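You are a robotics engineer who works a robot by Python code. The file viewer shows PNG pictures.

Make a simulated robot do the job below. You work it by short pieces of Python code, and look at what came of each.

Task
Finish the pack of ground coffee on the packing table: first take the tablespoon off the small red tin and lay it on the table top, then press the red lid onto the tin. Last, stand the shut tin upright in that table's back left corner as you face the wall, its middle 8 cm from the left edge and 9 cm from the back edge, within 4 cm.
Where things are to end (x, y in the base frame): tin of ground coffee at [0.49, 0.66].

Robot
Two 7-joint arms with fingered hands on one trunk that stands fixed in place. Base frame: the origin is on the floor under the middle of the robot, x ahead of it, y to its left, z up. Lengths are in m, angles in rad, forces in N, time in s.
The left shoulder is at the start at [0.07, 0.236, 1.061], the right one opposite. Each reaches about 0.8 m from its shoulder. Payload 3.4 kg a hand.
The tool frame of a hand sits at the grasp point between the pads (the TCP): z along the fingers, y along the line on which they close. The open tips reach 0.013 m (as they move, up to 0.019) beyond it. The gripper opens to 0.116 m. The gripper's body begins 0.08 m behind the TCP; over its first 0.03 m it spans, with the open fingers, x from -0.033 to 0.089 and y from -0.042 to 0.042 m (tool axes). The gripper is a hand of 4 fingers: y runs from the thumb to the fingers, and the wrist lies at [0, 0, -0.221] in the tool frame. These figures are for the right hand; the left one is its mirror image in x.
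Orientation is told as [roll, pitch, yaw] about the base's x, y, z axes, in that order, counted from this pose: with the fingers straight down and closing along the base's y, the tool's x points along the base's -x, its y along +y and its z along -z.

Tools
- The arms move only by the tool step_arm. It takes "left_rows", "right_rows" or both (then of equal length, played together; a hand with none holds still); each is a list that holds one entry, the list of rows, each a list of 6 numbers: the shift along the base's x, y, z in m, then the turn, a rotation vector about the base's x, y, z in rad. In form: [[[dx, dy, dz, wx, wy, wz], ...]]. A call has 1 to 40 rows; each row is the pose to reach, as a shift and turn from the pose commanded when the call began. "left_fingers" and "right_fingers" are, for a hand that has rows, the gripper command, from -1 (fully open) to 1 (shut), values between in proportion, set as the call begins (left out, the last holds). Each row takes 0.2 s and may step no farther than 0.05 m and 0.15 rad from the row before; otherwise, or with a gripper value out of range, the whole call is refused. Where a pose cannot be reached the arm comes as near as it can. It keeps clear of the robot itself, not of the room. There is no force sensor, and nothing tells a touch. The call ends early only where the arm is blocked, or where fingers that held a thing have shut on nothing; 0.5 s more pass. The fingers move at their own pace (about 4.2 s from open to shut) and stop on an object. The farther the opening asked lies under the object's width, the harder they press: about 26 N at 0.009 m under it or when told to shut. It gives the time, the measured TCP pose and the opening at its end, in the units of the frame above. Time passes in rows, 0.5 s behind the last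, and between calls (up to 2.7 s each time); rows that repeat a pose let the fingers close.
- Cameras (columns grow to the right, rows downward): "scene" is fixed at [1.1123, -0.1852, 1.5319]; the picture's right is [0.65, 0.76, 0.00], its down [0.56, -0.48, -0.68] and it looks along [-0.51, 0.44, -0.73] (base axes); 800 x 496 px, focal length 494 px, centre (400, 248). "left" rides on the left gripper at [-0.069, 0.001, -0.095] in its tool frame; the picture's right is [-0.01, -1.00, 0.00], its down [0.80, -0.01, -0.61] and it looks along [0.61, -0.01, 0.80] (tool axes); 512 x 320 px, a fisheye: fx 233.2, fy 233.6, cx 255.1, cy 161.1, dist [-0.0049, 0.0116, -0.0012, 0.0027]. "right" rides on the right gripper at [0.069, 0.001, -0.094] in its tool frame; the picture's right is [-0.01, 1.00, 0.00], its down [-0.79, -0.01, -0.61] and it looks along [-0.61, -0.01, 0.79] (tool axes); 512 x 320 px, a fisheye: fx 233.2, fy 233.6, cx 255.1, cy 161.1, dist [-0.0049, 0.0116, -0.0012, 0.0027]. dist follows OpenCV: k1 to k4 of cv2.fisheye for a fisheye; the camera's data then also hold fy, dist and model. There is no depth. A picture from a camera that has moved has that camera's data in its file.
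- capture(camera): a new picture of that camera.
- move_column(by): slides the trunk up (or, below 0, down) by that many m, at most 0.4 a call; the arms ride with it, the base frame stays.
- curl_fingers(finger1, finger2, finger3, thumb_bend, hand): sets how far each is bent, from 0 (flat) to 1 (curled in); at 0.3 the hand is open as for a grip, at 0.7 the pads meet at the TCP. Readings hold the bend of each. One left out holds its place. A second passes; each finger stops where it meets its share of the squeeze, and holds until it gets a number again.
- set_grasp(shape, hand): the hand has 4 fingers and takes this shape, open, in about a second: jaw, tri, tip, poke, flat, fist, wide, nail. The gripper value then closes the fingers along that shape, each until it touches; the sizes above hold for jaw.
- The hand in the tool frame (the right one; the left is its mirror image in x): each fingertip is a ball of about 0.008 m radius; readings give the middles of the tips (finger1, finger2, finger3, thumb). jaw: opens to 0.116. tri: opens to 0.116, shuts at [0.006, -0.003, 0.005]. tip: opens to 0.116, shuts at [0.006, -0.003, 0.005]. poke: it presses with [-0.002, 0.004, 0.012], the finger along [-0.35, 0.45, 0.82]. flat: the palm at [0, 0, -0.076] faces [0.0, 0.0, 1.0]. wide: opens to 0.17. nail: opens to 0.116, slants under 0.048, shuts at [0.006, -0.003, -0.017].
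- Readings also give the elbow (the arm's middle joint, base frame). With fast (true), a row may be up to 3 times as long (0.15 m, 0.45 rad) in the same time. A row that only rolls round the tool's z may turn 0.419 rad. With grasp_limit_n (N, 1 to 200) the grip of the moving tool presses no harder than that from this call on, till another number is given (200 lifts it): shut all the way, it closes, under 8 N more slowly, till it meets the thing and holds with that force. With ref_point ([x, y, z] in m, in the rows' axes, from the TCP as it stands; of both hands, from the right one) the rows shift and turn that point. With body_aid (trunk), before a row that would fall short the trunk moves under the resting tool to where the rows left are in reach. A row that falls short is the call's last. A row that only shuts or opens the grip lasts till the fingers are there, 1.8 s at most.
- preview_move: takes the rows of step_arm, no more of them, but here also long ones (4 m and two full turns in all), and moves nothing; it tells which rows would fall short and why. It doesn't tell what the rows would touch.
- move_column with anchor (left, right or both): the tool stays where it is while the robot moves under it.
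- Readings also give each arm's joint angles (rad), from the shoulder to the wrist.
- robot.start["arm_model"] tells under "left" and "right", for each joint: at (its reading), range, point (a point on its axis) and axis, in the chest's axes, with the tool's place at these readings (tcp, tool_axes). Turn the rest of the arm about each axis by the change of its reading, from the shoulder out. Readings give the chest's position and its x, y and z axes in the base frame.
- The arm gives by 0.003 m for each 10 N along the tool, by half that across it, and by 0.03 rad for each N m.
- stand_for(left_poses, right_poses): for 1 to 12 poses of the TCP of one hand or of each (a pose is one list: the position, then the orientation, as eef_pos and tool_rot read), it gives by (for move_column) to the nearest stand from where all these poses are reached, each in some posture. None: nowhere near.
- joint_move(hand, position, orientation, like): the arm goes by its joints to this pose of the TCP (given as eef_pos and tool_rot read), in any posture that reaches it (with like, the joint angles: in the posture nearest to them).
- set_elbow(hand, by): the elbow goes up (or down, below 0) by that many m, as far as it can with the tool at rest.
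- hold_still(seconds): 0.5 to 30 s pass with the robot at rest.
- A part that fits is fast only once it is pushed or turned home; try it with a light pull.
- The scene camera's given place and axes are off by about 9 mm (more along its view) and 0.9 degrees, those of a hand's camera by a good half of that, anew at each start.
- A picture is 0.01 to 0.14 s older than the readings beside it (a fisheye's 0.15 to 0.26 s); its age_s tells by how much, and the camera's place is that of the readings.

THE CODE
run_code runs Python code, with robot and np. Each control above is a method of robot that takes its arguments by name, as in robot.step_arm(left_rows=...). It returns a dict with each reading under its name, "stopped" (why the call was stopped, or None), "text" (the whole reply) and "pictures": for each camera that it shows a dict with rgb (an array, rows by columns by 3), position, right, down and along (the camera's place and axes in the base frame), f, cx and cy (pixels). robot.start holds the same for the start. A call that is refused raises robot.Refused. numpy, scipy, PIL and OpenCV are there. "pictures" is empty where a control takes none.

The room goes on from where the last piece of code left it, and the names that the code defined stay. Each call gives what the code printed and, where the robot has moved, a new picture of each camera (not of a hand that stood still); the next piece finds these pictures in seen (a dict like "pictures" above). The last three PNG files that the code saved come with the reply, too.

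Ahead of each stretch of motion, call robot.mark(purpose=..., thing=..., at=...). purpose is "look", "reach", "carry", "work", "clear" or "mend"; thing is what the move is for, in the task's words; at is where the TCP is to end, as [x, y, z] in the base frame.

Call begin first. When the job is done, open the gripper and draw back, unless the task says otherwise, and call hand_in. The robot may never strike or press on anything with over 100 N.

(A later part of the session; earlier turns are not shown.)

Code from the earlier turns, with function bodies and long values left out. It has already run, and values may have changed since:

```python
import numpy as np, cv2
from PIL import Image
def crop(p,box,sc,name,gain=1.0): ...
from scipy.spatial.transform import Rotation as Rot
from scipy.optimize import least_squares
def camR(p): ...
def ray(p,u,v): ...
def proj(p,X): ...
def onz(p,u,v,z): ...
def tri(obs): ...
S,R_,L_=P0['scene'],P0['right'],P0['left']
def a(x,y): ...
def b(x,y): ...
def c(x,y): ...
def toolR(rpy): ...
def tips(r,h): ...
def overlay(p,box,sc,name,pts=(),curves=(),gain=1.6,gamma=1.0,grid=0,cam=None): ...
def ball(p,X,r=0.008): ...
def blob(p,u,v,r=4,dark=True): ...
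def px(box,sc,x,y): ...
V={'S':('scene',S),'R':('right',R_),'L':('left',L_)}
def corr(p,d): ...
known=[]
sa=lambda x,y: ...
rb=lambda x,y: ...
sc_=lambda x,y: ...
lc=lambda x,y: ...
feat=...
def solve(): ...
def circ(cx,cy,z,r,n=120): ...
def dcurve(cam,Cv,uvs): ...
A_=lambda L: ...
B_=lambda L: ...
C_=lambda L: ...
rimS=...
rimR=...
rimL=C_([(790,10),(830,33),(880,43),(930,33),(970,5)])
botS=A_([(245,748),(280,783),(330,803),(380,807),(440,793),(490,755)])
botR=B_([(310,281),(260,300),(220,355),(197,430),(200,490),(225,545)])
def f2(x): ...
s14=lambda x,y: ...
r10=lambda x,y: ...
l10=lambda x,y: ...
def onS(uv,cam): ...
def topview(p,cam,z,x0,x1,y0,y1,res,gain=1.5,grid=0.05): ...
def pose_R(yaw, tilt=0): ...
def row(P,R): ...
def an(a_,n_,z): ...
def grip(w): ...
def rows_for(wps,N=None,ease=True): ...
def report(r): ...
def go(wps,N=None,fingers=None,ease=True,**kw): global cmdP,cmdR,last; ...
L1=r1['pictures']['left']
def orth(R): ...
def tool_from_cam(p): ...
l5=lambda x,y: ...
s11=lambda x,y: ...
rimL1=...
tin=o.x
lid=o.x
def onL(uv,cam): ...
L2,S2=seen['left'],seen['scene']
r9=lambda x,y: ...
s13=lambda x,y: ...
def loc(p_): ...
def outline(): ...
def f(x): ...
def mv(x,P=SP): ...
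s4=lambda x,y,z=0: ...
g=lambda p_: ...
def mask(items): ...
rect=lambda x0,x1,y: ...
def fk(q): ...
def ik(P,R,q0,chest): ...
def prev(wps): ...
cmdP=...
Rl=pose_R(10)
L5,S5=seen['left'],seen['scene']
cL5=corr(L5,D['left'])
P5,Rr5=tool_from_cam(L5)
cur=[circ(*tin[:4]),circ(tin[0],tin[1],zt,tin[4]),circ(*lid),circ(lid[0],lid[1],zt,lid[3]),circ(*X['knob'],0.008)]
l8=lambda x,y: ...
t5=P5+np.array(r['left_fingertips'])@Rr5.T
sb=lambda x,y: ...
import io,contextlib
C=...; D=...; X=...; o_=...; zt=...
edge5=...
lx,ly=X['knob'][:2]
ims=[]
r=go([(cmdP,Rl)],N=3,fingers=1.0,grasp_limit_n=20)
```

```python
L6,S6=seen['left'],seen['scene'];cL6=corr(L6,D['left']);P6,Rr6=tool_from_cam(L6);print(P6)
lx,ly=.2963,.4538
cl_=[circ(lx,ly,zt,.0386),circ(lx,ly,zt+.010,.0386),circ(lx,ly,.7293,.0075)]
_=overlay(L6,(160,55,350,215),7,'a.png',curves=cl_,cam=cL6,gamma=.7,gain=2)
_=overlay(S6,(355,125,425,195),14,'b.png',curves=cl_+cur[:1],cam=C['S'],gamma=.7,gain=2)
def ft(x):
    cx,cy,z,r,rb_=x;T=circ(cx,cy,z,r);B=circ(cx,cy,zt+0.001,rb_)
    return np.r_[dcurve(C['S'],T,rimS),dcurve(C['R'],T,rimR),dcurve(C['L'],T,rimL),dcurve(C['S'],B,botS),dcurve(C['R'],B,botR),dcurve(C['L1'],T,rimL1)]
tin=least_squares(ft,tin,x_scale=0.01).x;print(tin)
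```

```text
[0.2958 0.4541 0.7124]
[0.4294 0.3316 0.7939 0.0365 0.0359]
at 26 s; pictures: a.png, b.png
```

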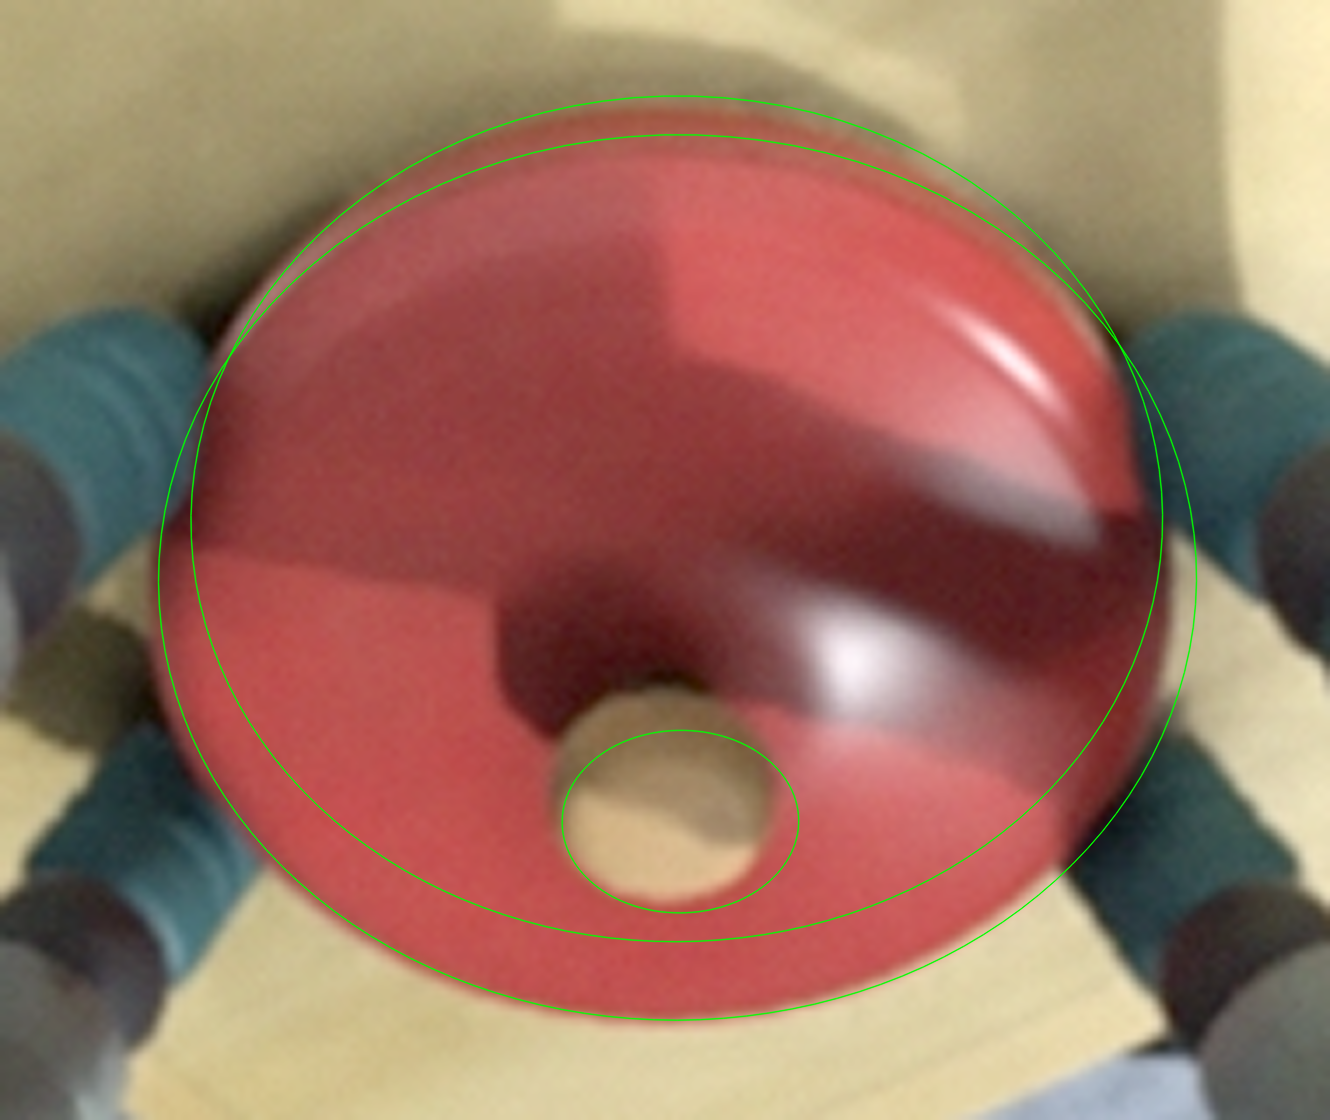

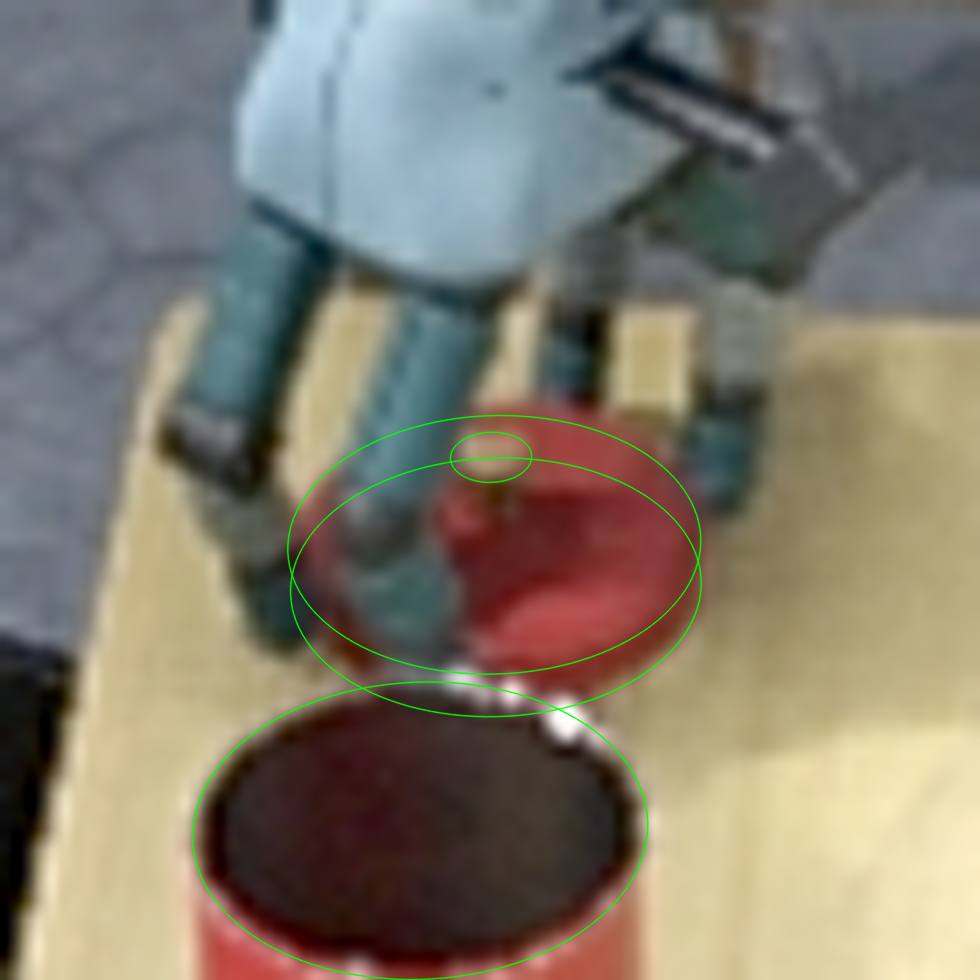

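```python
wps=[([.300,.452,.775],Rl),([.345,.41,.832],Rl),([.4300,.3323,.828],Rl)]
pv=prev(wps+[([.43,.3323,.775],Rl)]);print(pv)
if pv.startswith('every'):
    robot.mark(purpose='carry',thing='red lid',at=[.4294,.331,.806])
    r=go(wps,N=13)
```

```text
every row is in reach
13 rows
stopped None t 29.2
cmd [0.43   0.3323 0.828 ] meas [0.4289, 0.3303, 0.8288] err [-0.0011 -0.002   0.0008] rot [0.001, 0.001, 0.172] roterr [ 0.0008  0.0012 -0.0025]
w 0.0615 [0.48, 0.48, 0.48, 0.48] [[-0.0182, 0.0403, 0.0054], [0.0197, 0.0414, 0.004], [0.0192, -0.0388, 0.0047], [-0.0186, -0.0375, 0.003]]
q [-0.771, 1.951, 1.049, 1.859, 1.899, -1.716, 2.36] elbow [0.1682, 0.4807, 1.0017] chest [0.0032, 0.0017, 0.9205]
at 29 s; pictures: scene, left
```

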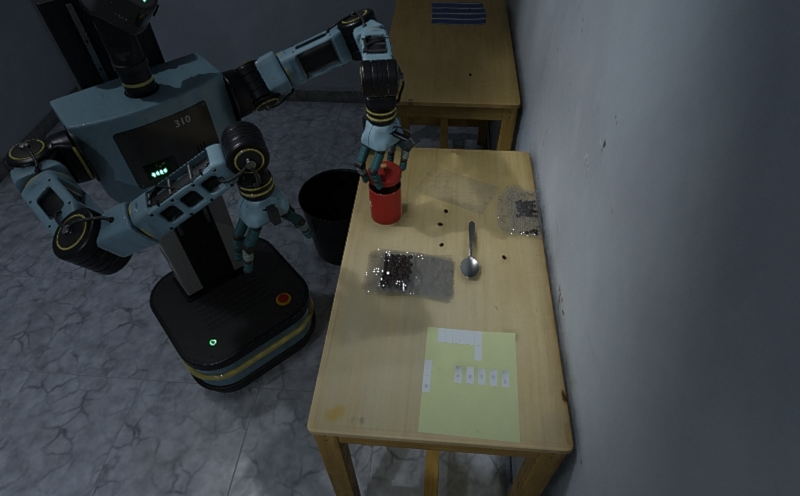

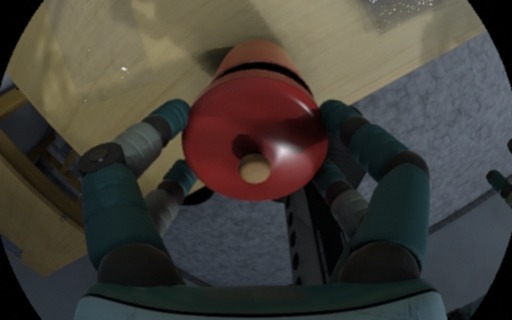

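```python
L7,S7=seen['left'],seen['scene'];cL7=corr(L7,D['left']);P7,Rr7=tool_from_cam(L7);print(P7)
l7=lambda x,y:px((160,55),7,x,y)
top6=[l7(*q) for q in [(150,580),(160,700),(262,858),(380,955),(520,1010),(660,1026),(800,1010),(940,957),(1055,865),(1160,690),(1172,580)]]
bot6=[l7(*q) for q in [(330,215),(430,155),(540,118),(665,105),(790,120),(900,160),(1010,232)]]
def fl(x): return np.r_[dcurve(cL6,circ(x[0],x[1],zt+x[3],x[2]),top6),dcurve(cL6,circ(x[0],x[1],zt,x[2]),bot6)]
o=least_squares(fl,[lx,ly,.038,.01],x_scale=.01);l6=o.x;print(l6,o.fun.round(1))
toC=lambda cam,P:(P-cam['position'])@camR(cam);frC=lambda cam,P:P@camR(cam).T+cam['position']
lidC=[toC(cL6,c_) for c_ in[circ(l6[0],l6[1],zt,l6[2]),circ(l6[0],l6[1],zt+l6[3],l6[2]),circ(l6[0],l6[1],.7293,.0072)]]
lw=[frC(cL7,c_) for c_ in lidC];print('lid bottom centre',lw[0][:-1].mean(0),'tin',tin)
ct=[circ(*tin[:4]),circ(tin[0],tin[1],zt+.001,tin[4])]
_=overlay(L7,(160,30,350,215),7,'a.png',curves=lw+ct,cam=cL7,gamma=.7,gain=1.6)
_=overlay(S7,(355,145,425,230),14,'b.png',curves=lw+ct,cam=C['S'],gamma=.7,gain=2)
```

```text
[0.4273 0.3326 0.8304]
[0.2965 0.4552 0.0376 0.0121] [-0.5  0.4 -0.6  0.1  0.3  0.2  0.2  0.3 -0.4 -0.1 -0.3  0.6  0.  -0.2 -0.3 -0.2  0.   0.6]
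lid bottom centre [0.428  0.3336 0.8177] tin [0.4294 0.3316 0.7939 0.0365 0.0359]
at 29 s; pictures: a.png, b.png
```

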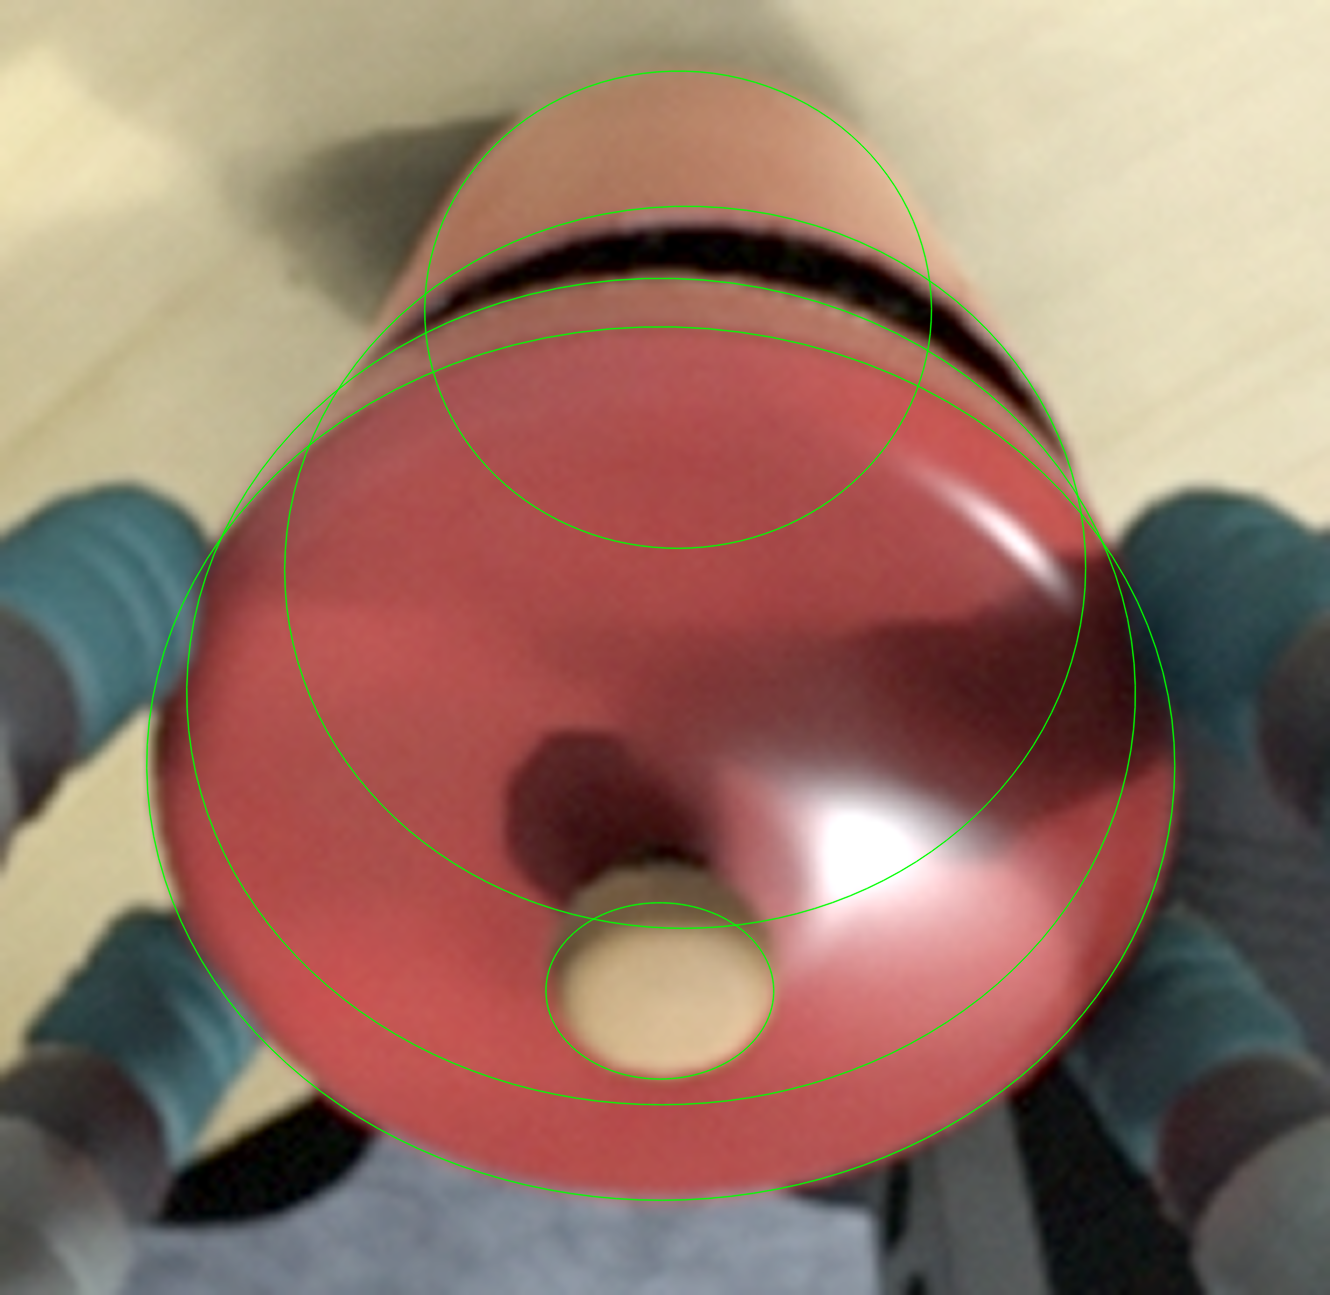

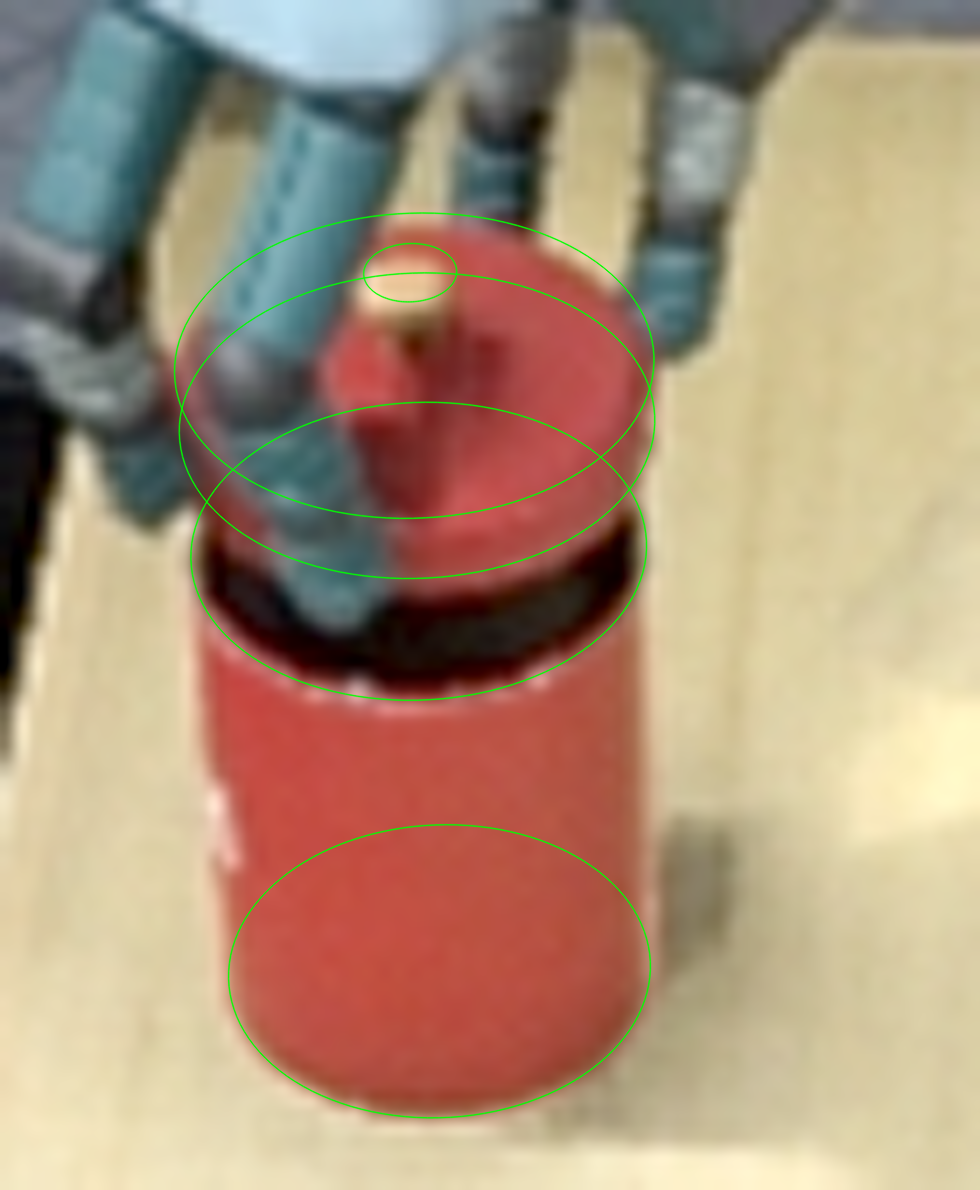

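```python
r=go([([.4317,.3306,.8095],Rl)],N=3)
```

```text
3 rows
stopped None t 30.5
cmd [0.4317 0.3306 0.8095] meas [0.4312, 0.3291, 0.8109] err [-0.0005 -0.0015  0.0014] rot [0.001, 0.0, 0.172] roterr [ 0.001   0.0002 -0.0025]
w 0.0615 [0.48, 0.48, 0.48, 0.48] [[-0.0182, 0.0403, 0.0054], [0.0189, 0.0408, 0.0052], [0.0192, -0.0388, 0.0047], [-0.0186, -0.0375, 0.003]]
q [-0.794, 1.944, 1.023, 1.881, 1.874, -1.667, 2.367] elbow [0.1707, 0.4824, 0.9985] chest [0.0031, 0.0018, 0.9205]
at 30 s; pictures: scene, left
```

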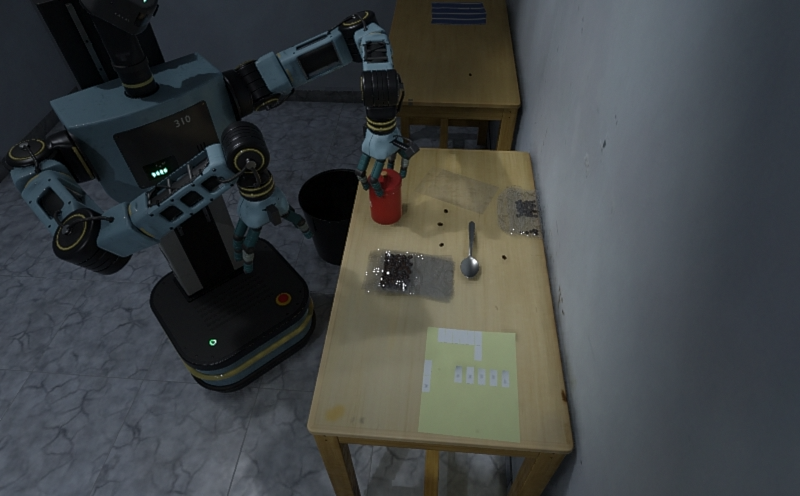

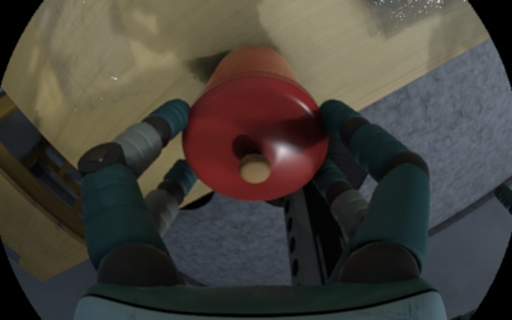

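```python
L8,S8=seen['left'],seen['scene'];cL8=corr(L8,D['left']);P8,Rr8=tool_from_cam(L8);print(P8)
lw=[frC(cL8,c_) for c_ in lidC];print('lid bottom centre',lw[0][:-1].mean(0),'tin',tin)
_=overlay(L8,(160,30,350,215),7,'a.png',curves=lw[1:]+ct[1:],cam=cL8,gamma=.8,gain=1.5)
_=overlay(S8,(355,145,425,230),14,'b.png',cam=C['S'],gamma=.7,gain=2)
```

```text
[0.4301 0.3302 0.8091]
lid bottom centre [0.4308 0.3312 0.7963] tin [0.4294 0.3316 0.7939 0.0365 0.0359]
at 30 s; pictures: a.png, b.png
```

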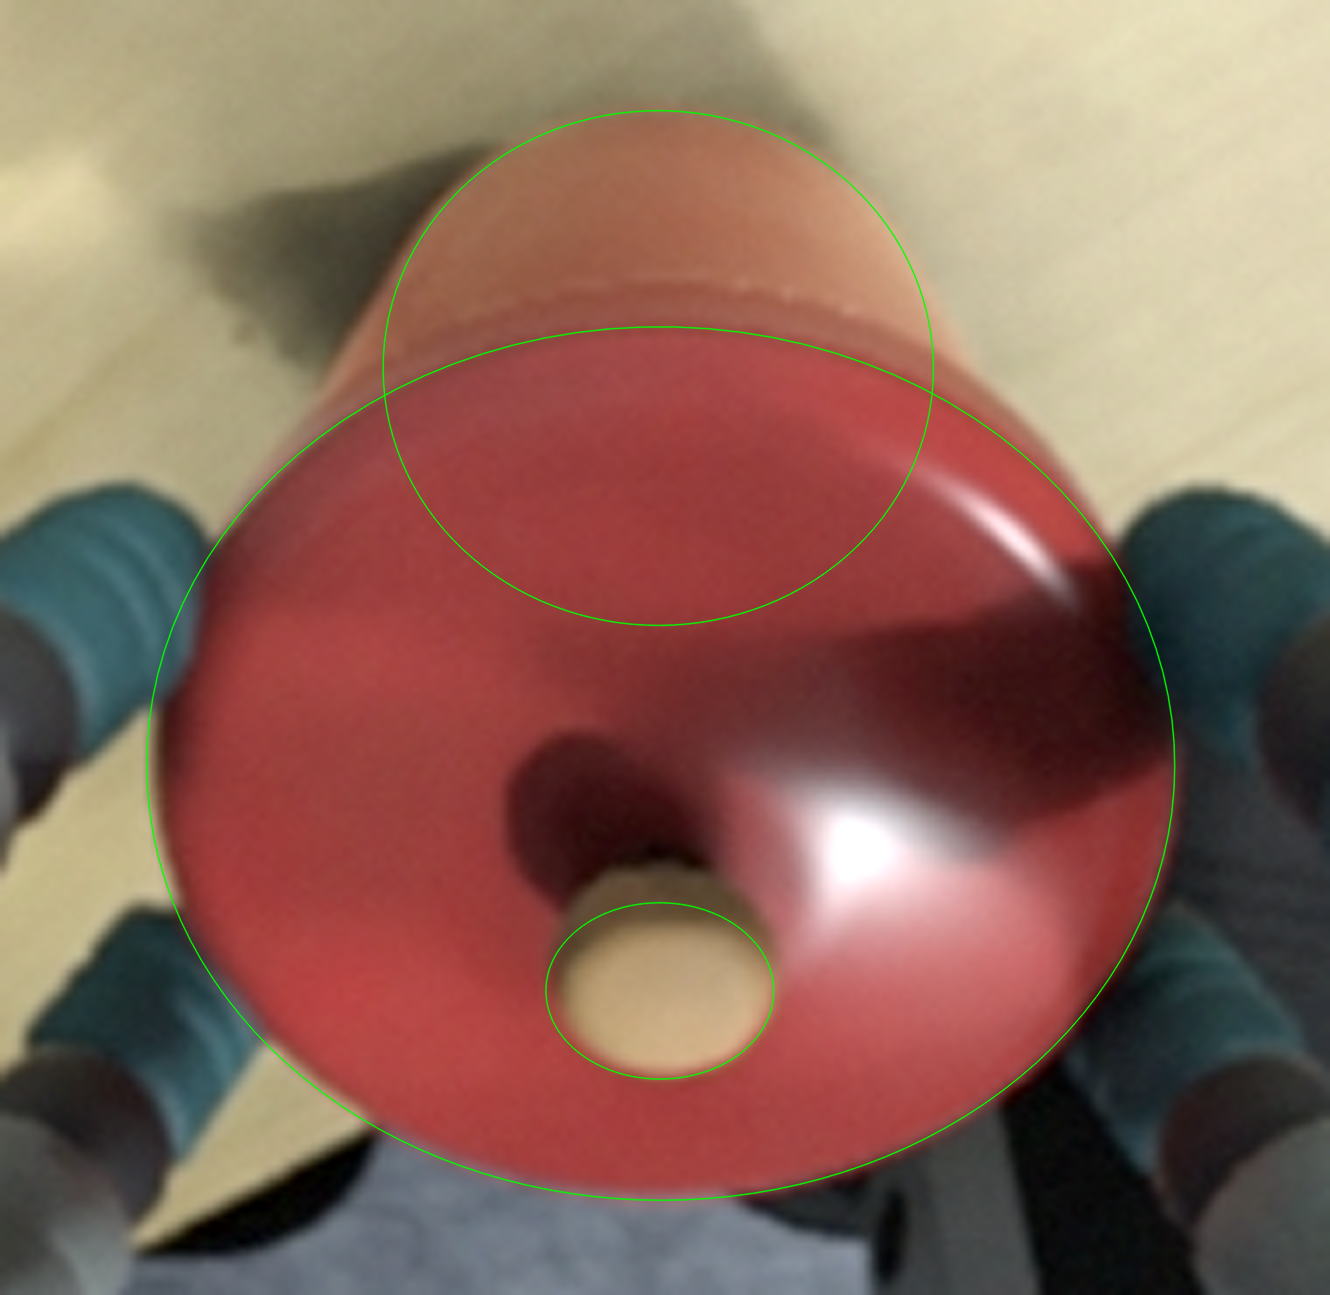

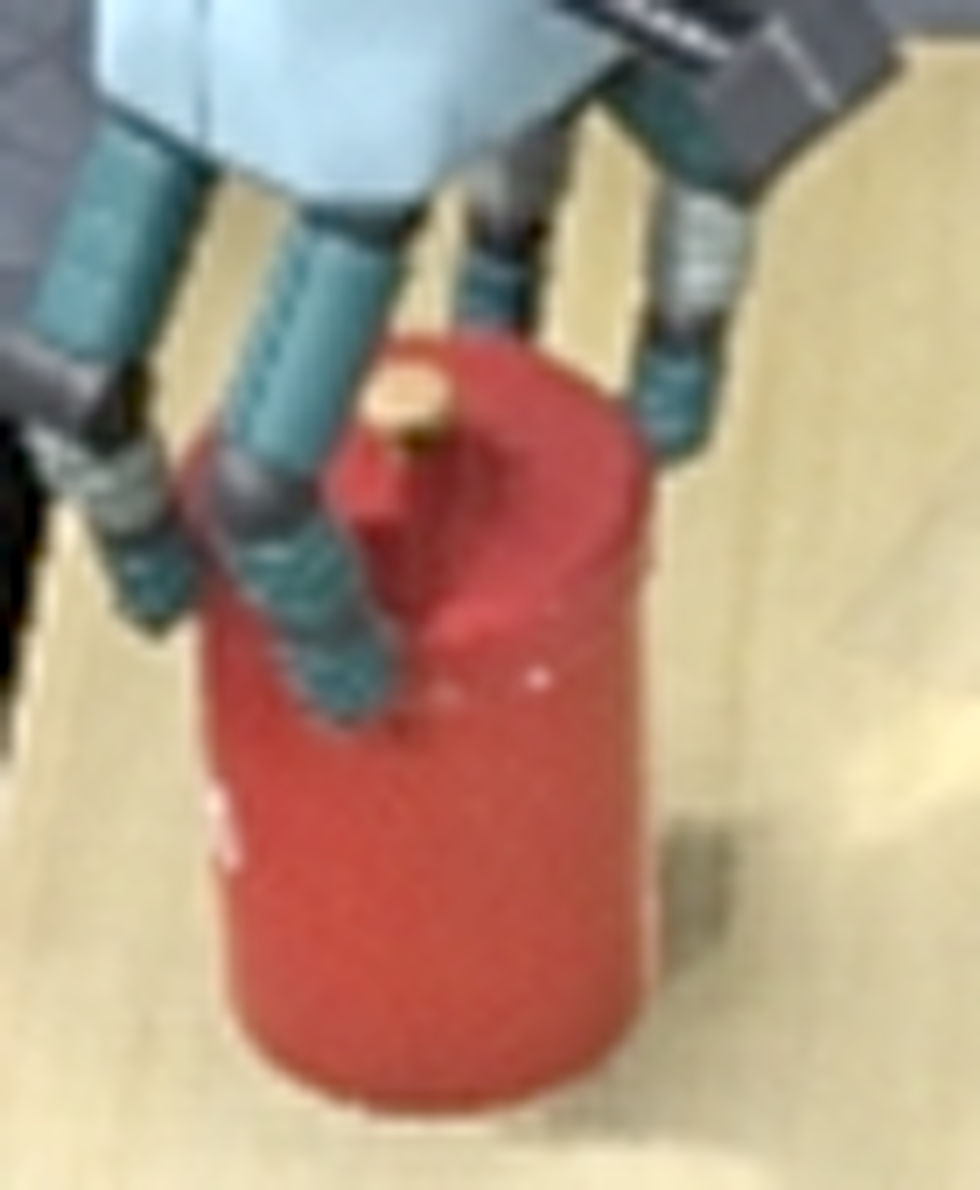

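```python
robot.mark(purpose='work',thing='red lid',at=[.4306,.329,.797])
r=go([([.4313,.3306,.795],Rl)],N=6,grasp_limit_n=26)
```

```text
6 rows
stopped None t 32.2
cmd [0.4313 0.3306 0.795 ] meas [0.4307, 0.3287, 0.8042] err [-0.0006 -0.0019  0.0092] rot [0.017, 0.002, 0.172] roterr [ 0.0164  0.0049 -0.0025]
w 0.061 [0.48, 0.48, 0.49, 0.48] [[-0.0184, 0.0405, 0.0038], [0.0184, 0.0403, 0.0033], [0.0192, -0.0388, 0.0047], [-0.0186, -0.0375, 0.003]]
q [-0.764, 1.962, 0.958, 1.887, 1.871, -1.639, 2.365] elbow [0.1699, 0.482, 1.0002] chest [0.0009, -0.0002, 0.9212]
at 32 s; pictures: scene, left
```

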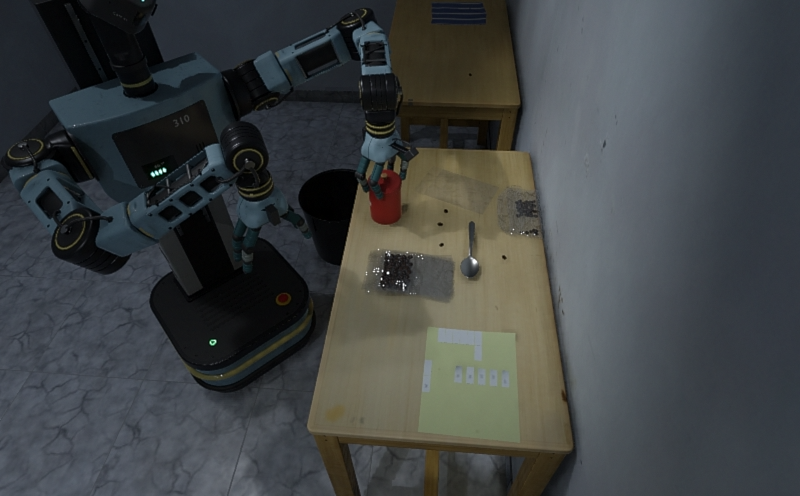

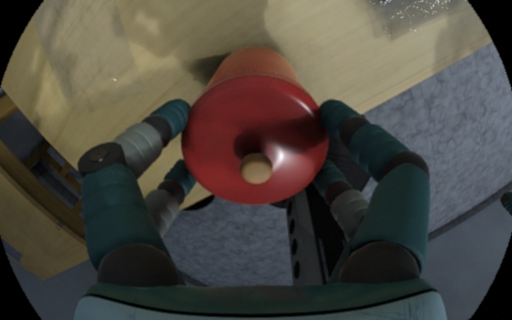

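```python
L9,S9=seen['left'],seen['scene'];cL9=corr(L9,D['left']);P9,Rr9=tool_from_cam(L9);print(P9)
def knobpx(p,u0,v0,r_):
    w=p['rgb'][v0-r_:v0+r_+1,u0-r_:u0+r_+1].astype(float);d=w[...,1]-0.0*w[...,2];d=np.clip(d-0.55*d.max(),0,None)*(w[...,0]>w[...,2]*1.3)
    yy,xx=np.mgrid[-r_:r_+1,-r_:r_+1];return (u0+(d*xx).sum()/d.sum(),v0+(d*yy).sum()/d.sum())
def zon(cam,uv,xy):
    o,d=ray(cam,*uv);t=((np.array(xy)-o[:2])@d[:2])/(d[:2]@d[:2]);return o+t*d
k0=knobpx(S,390,157,3);print('table',k0,zon(C['S'],k0,(lx,ly)))
for p_,v0 in[(S7,165),(S8,173),(S9,175)]:
    k=knobpx(p_,384,v0,3);print(k,zon(C['S'],k,tin[:2]))
_=overlay(L9,(160,30,350,215),6,'a.png',curves=[frC(cL9,c_) for c_ in lidC][1:]+ct[1:],cam=cL9,gamma=.8,gain=1.5)
Image.fromarray(np.hstack([overlay(p_,(358,155,412,230),14,None,cam=C['S'],gamma=.9,gain=2) for p_ in(S8,S9)])).save('b.png')
```

```text
[0.4289 0.329  0.8033]
table (np.float64(389.4877472689696), np.float64(157.36817242397402)) [0.2961 0.4536 0.7286]
(np.float64(382.84727415863017), np.float64(165.0411336351112)) [0.4286 0.3305 0.8464]
(np.float64(383.1587845920727), np.float64(172.79065316213413)) [0.4285 0.3303 0.825 ]
(np.float64(383.0242141036534), np.float64(174.8360237892948)) [0.4282 0.3299 0.8193]
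at 32 s; pictures: a.png, b.png
```

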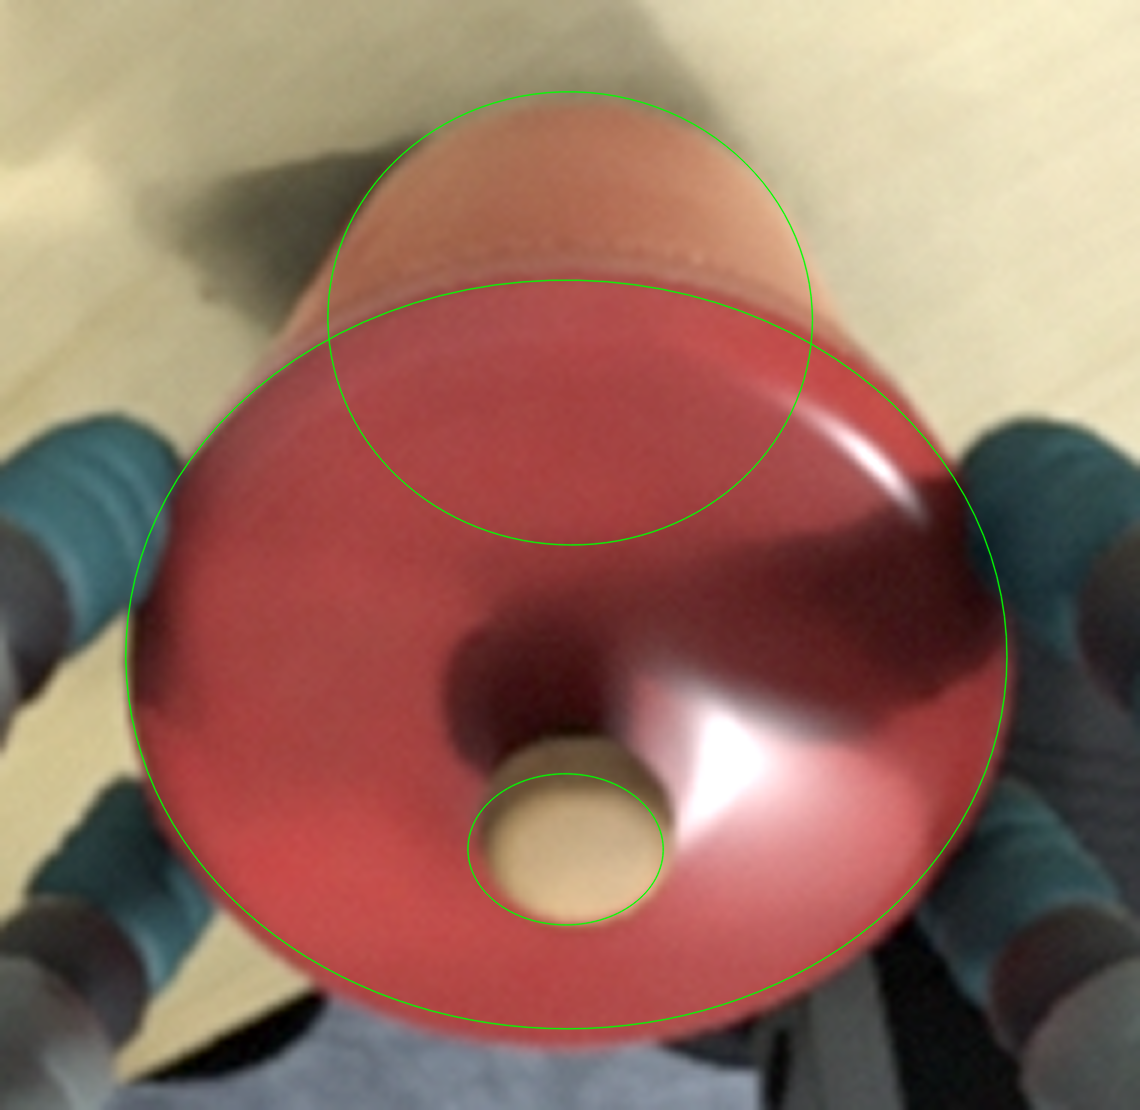

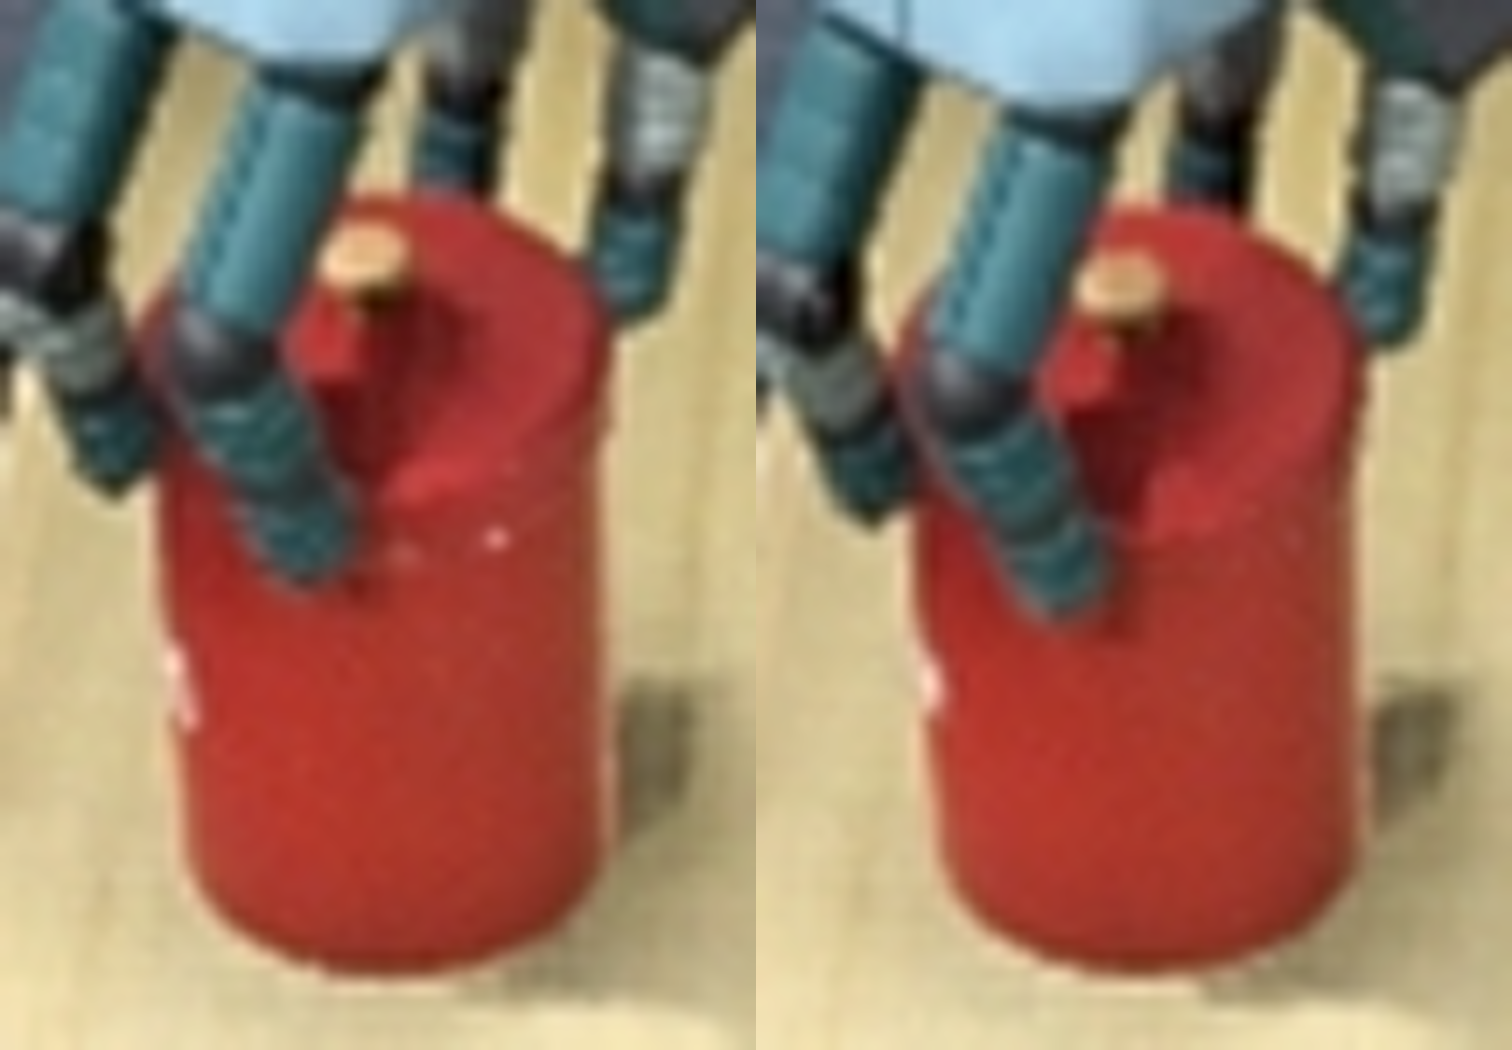

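```python
_=overlay(L9,(160,30,350,215),7,'a.png',cam=cL9,gamma=1,gain=2.0)
i1=overlay(L9,(185,60,330,115),10,None,gamma=1.6,gain=2.2);i2=overlay(L8,(185,60,330,115),10,None,gamma=1.6,gain=2.2)
Image.fromarray(np.vstack([i2,i1])).save('b.png')
from scipy.ndimage import map_coordinates,gaussian_filter
def redness(p):
    w=p['rgb'].astype(float)+8;return gaussian_filter((w[...,0]-w[...,1])/(w[...,0]+w[...,1]),.5)
def edges(p,cam,Cv,rng_=6,img=None):
    im=redness(p) if img is None else img;P=proj(cam,Cv)[:-1];c_=P.mean(0);out=[]
    for q in P:
        d=(q-c_)/np.linalg.norm(q-c_);t=np.arange(-rng_,rng_,.1);v=map_coordinates(im,[(q[1]+t*d[1]),(q[0]+t*d[0])],order=3);g_=-np.gradient(v);i=g_.argmax();out.append([*(q+t[i]*d),g_[i]*10])
    return np.array(out)
for nm,p_,cam in[('6',L6,cL6),('8',L8,cL8),('9',L9,cL9)]:
    top=frC(cam,lidC[1]);E=edges(p_,cam,top);m=(E[:,1]>112)&(E[:,2]>.08)
    im=p_['rgb'].astype(float);E2=edges(p_,cam,top,4,gaussian_filter(im[...,0]-im[...,1],.7));m2=(E2[:,1]<95)
    pts=np.r_[E[m,:2],E2[m2,:2]];c0_=top[:-1].mean(0)
    Ek=edges(p_,cam,frC(cam,lidC[2]),5,gaussian_filter(im[...,1],.6));Ek=Ek[Ek[:,1]>172,:2]
    def cv_(x,r_,dz): return (circ(0,0,dz,r_))@Rot.from_rotvec([x[3],x[4],0]).as_matrix().T+x[:3]
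    o=least_squares(lambda x:np.r_[dcurve(cam,cv_(x,l6[2],0),pts),dcurve(cam,cv_(x,.0068,.0178),Ek)*.5],np.r_[c0_,0,0],x_scale=.01,loss='soft_l1',f_scale=.5)
    print(nm,o.x[:3],np.degrees(o.x[3:]),np.std(o.fun),len(pts))
```

```text
6 [0.2964 0.455  0.711 ] [ 0.382 -0.275] 1.3115690255675918 108
8 [0.4306 0.3305 0.8079] [-1.3353  0.6837] 0.8927482605711156 108
9 [0.4299 0.3292 0.8036] [0.7167 4.1305] 0.950677563118228 109
at 32 s; pictures: a.png, b.png
```

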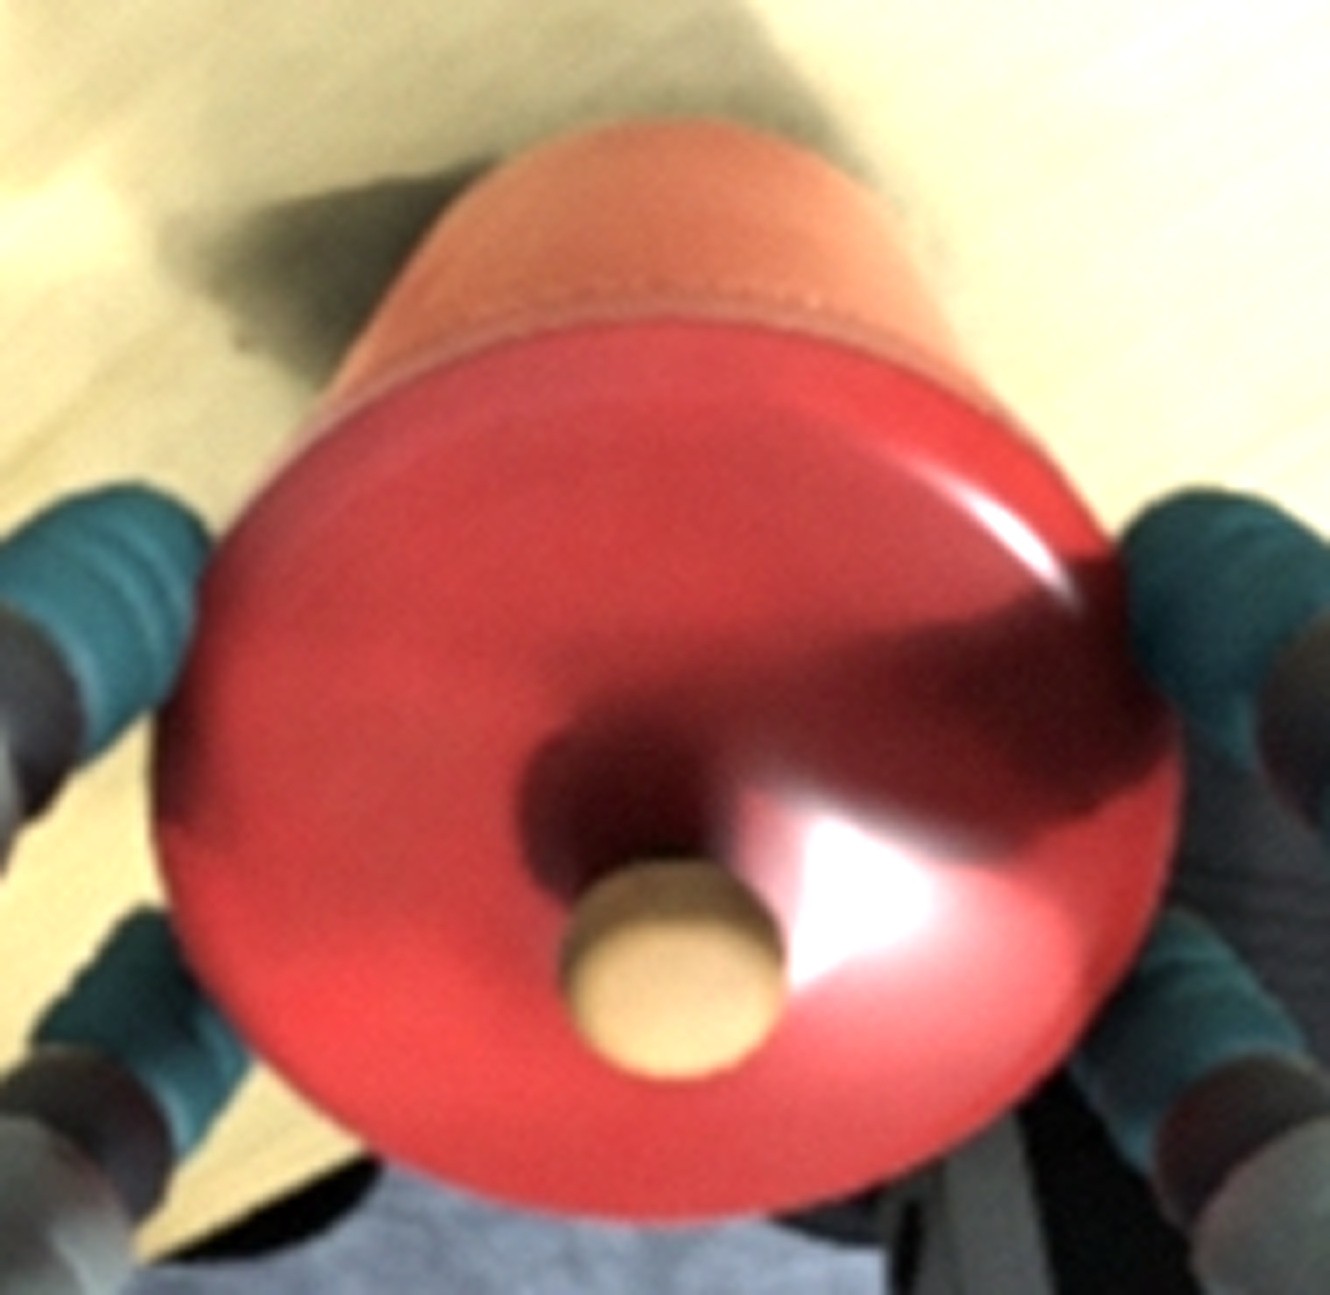

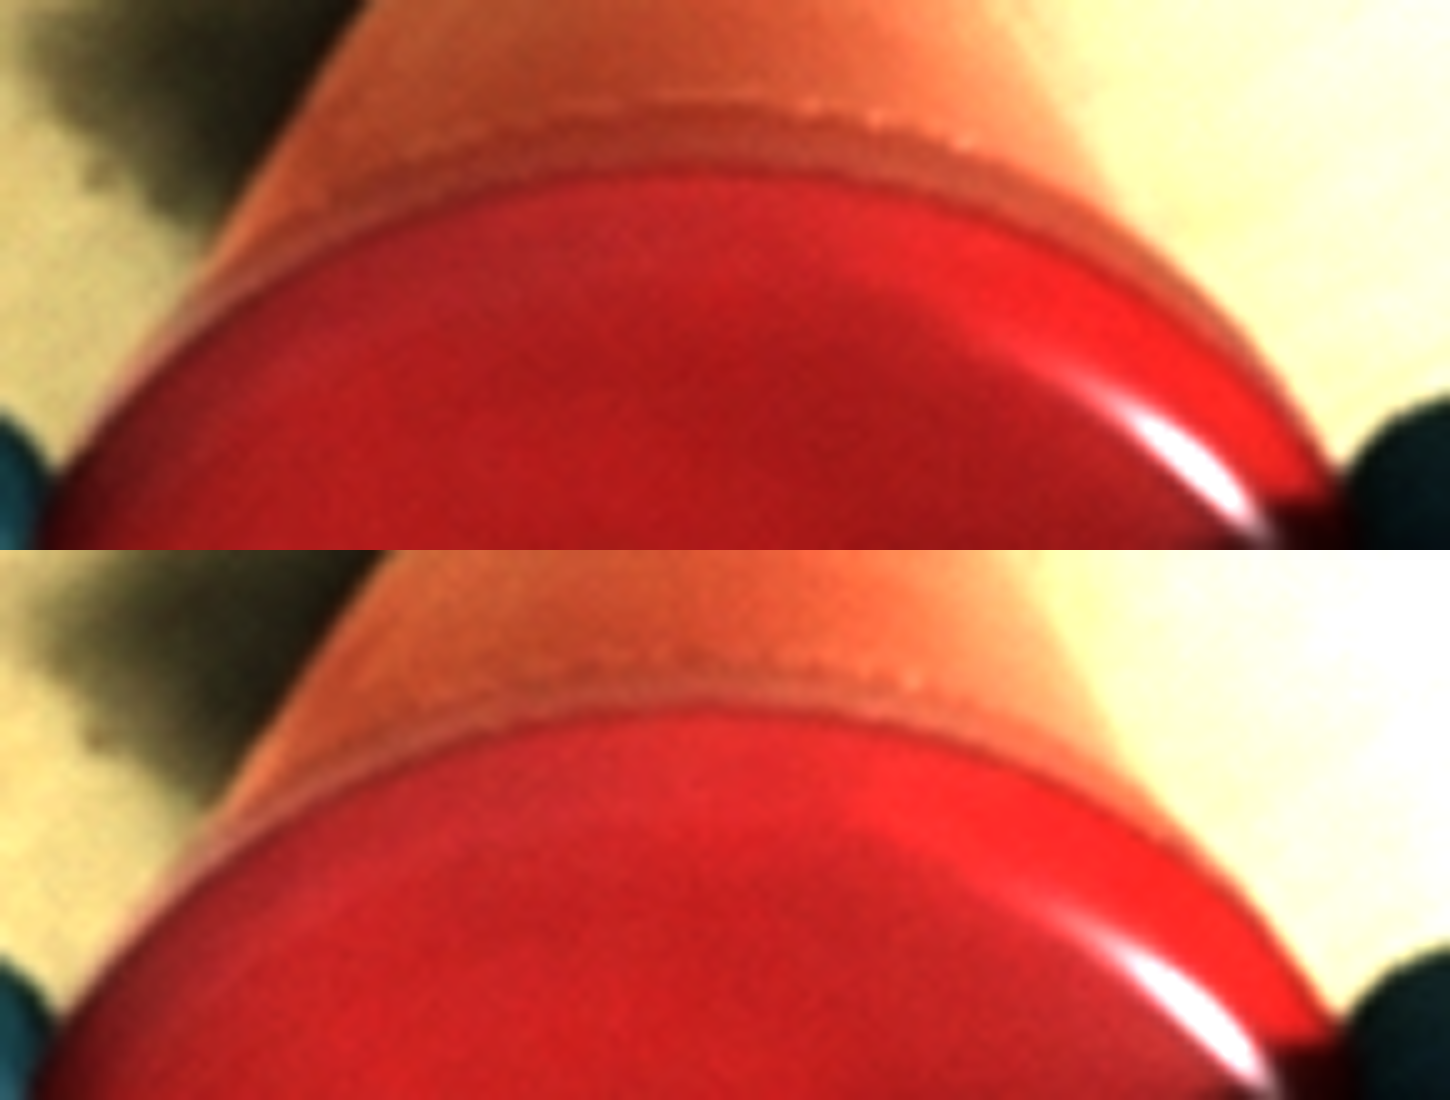

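```python
robot.mark(purpose='mend',thing='red lid',at=[.4285,.3295,.804])
r=go([([.4308,.3307,.8018],Rl),([.4290,.3312,.8024],Rl)],N=4)
```

```text
4 rows
stopped None t 33.2
cmd [0.429  0.3312 0.8024] meas [0.4287, 0.33, 0.8063] err [-0.0003 -0.0012  0.0039] rot [0.007, 0.002, 0.172] roterr [ 0.0066  0.0032 -0.0025]
w 0.061 [0.48, 0.48, 0.49, 0.48] [[-0.0184, 0.0405, 0.0038], [0.0184, 0.0403, 0.0033], [0.0192, -0.0388, 0.0047], [-0.0186, -0.0375, 0.003]]
q [-0.75, 1.95, 0.956, 1.892, 1.878, -1.642, 2.363] elbow [0.1647, 0.4819, 1.0001] chest [0.0016, 0.0017, 0.9208]
at 33 s; pictures: scene
```

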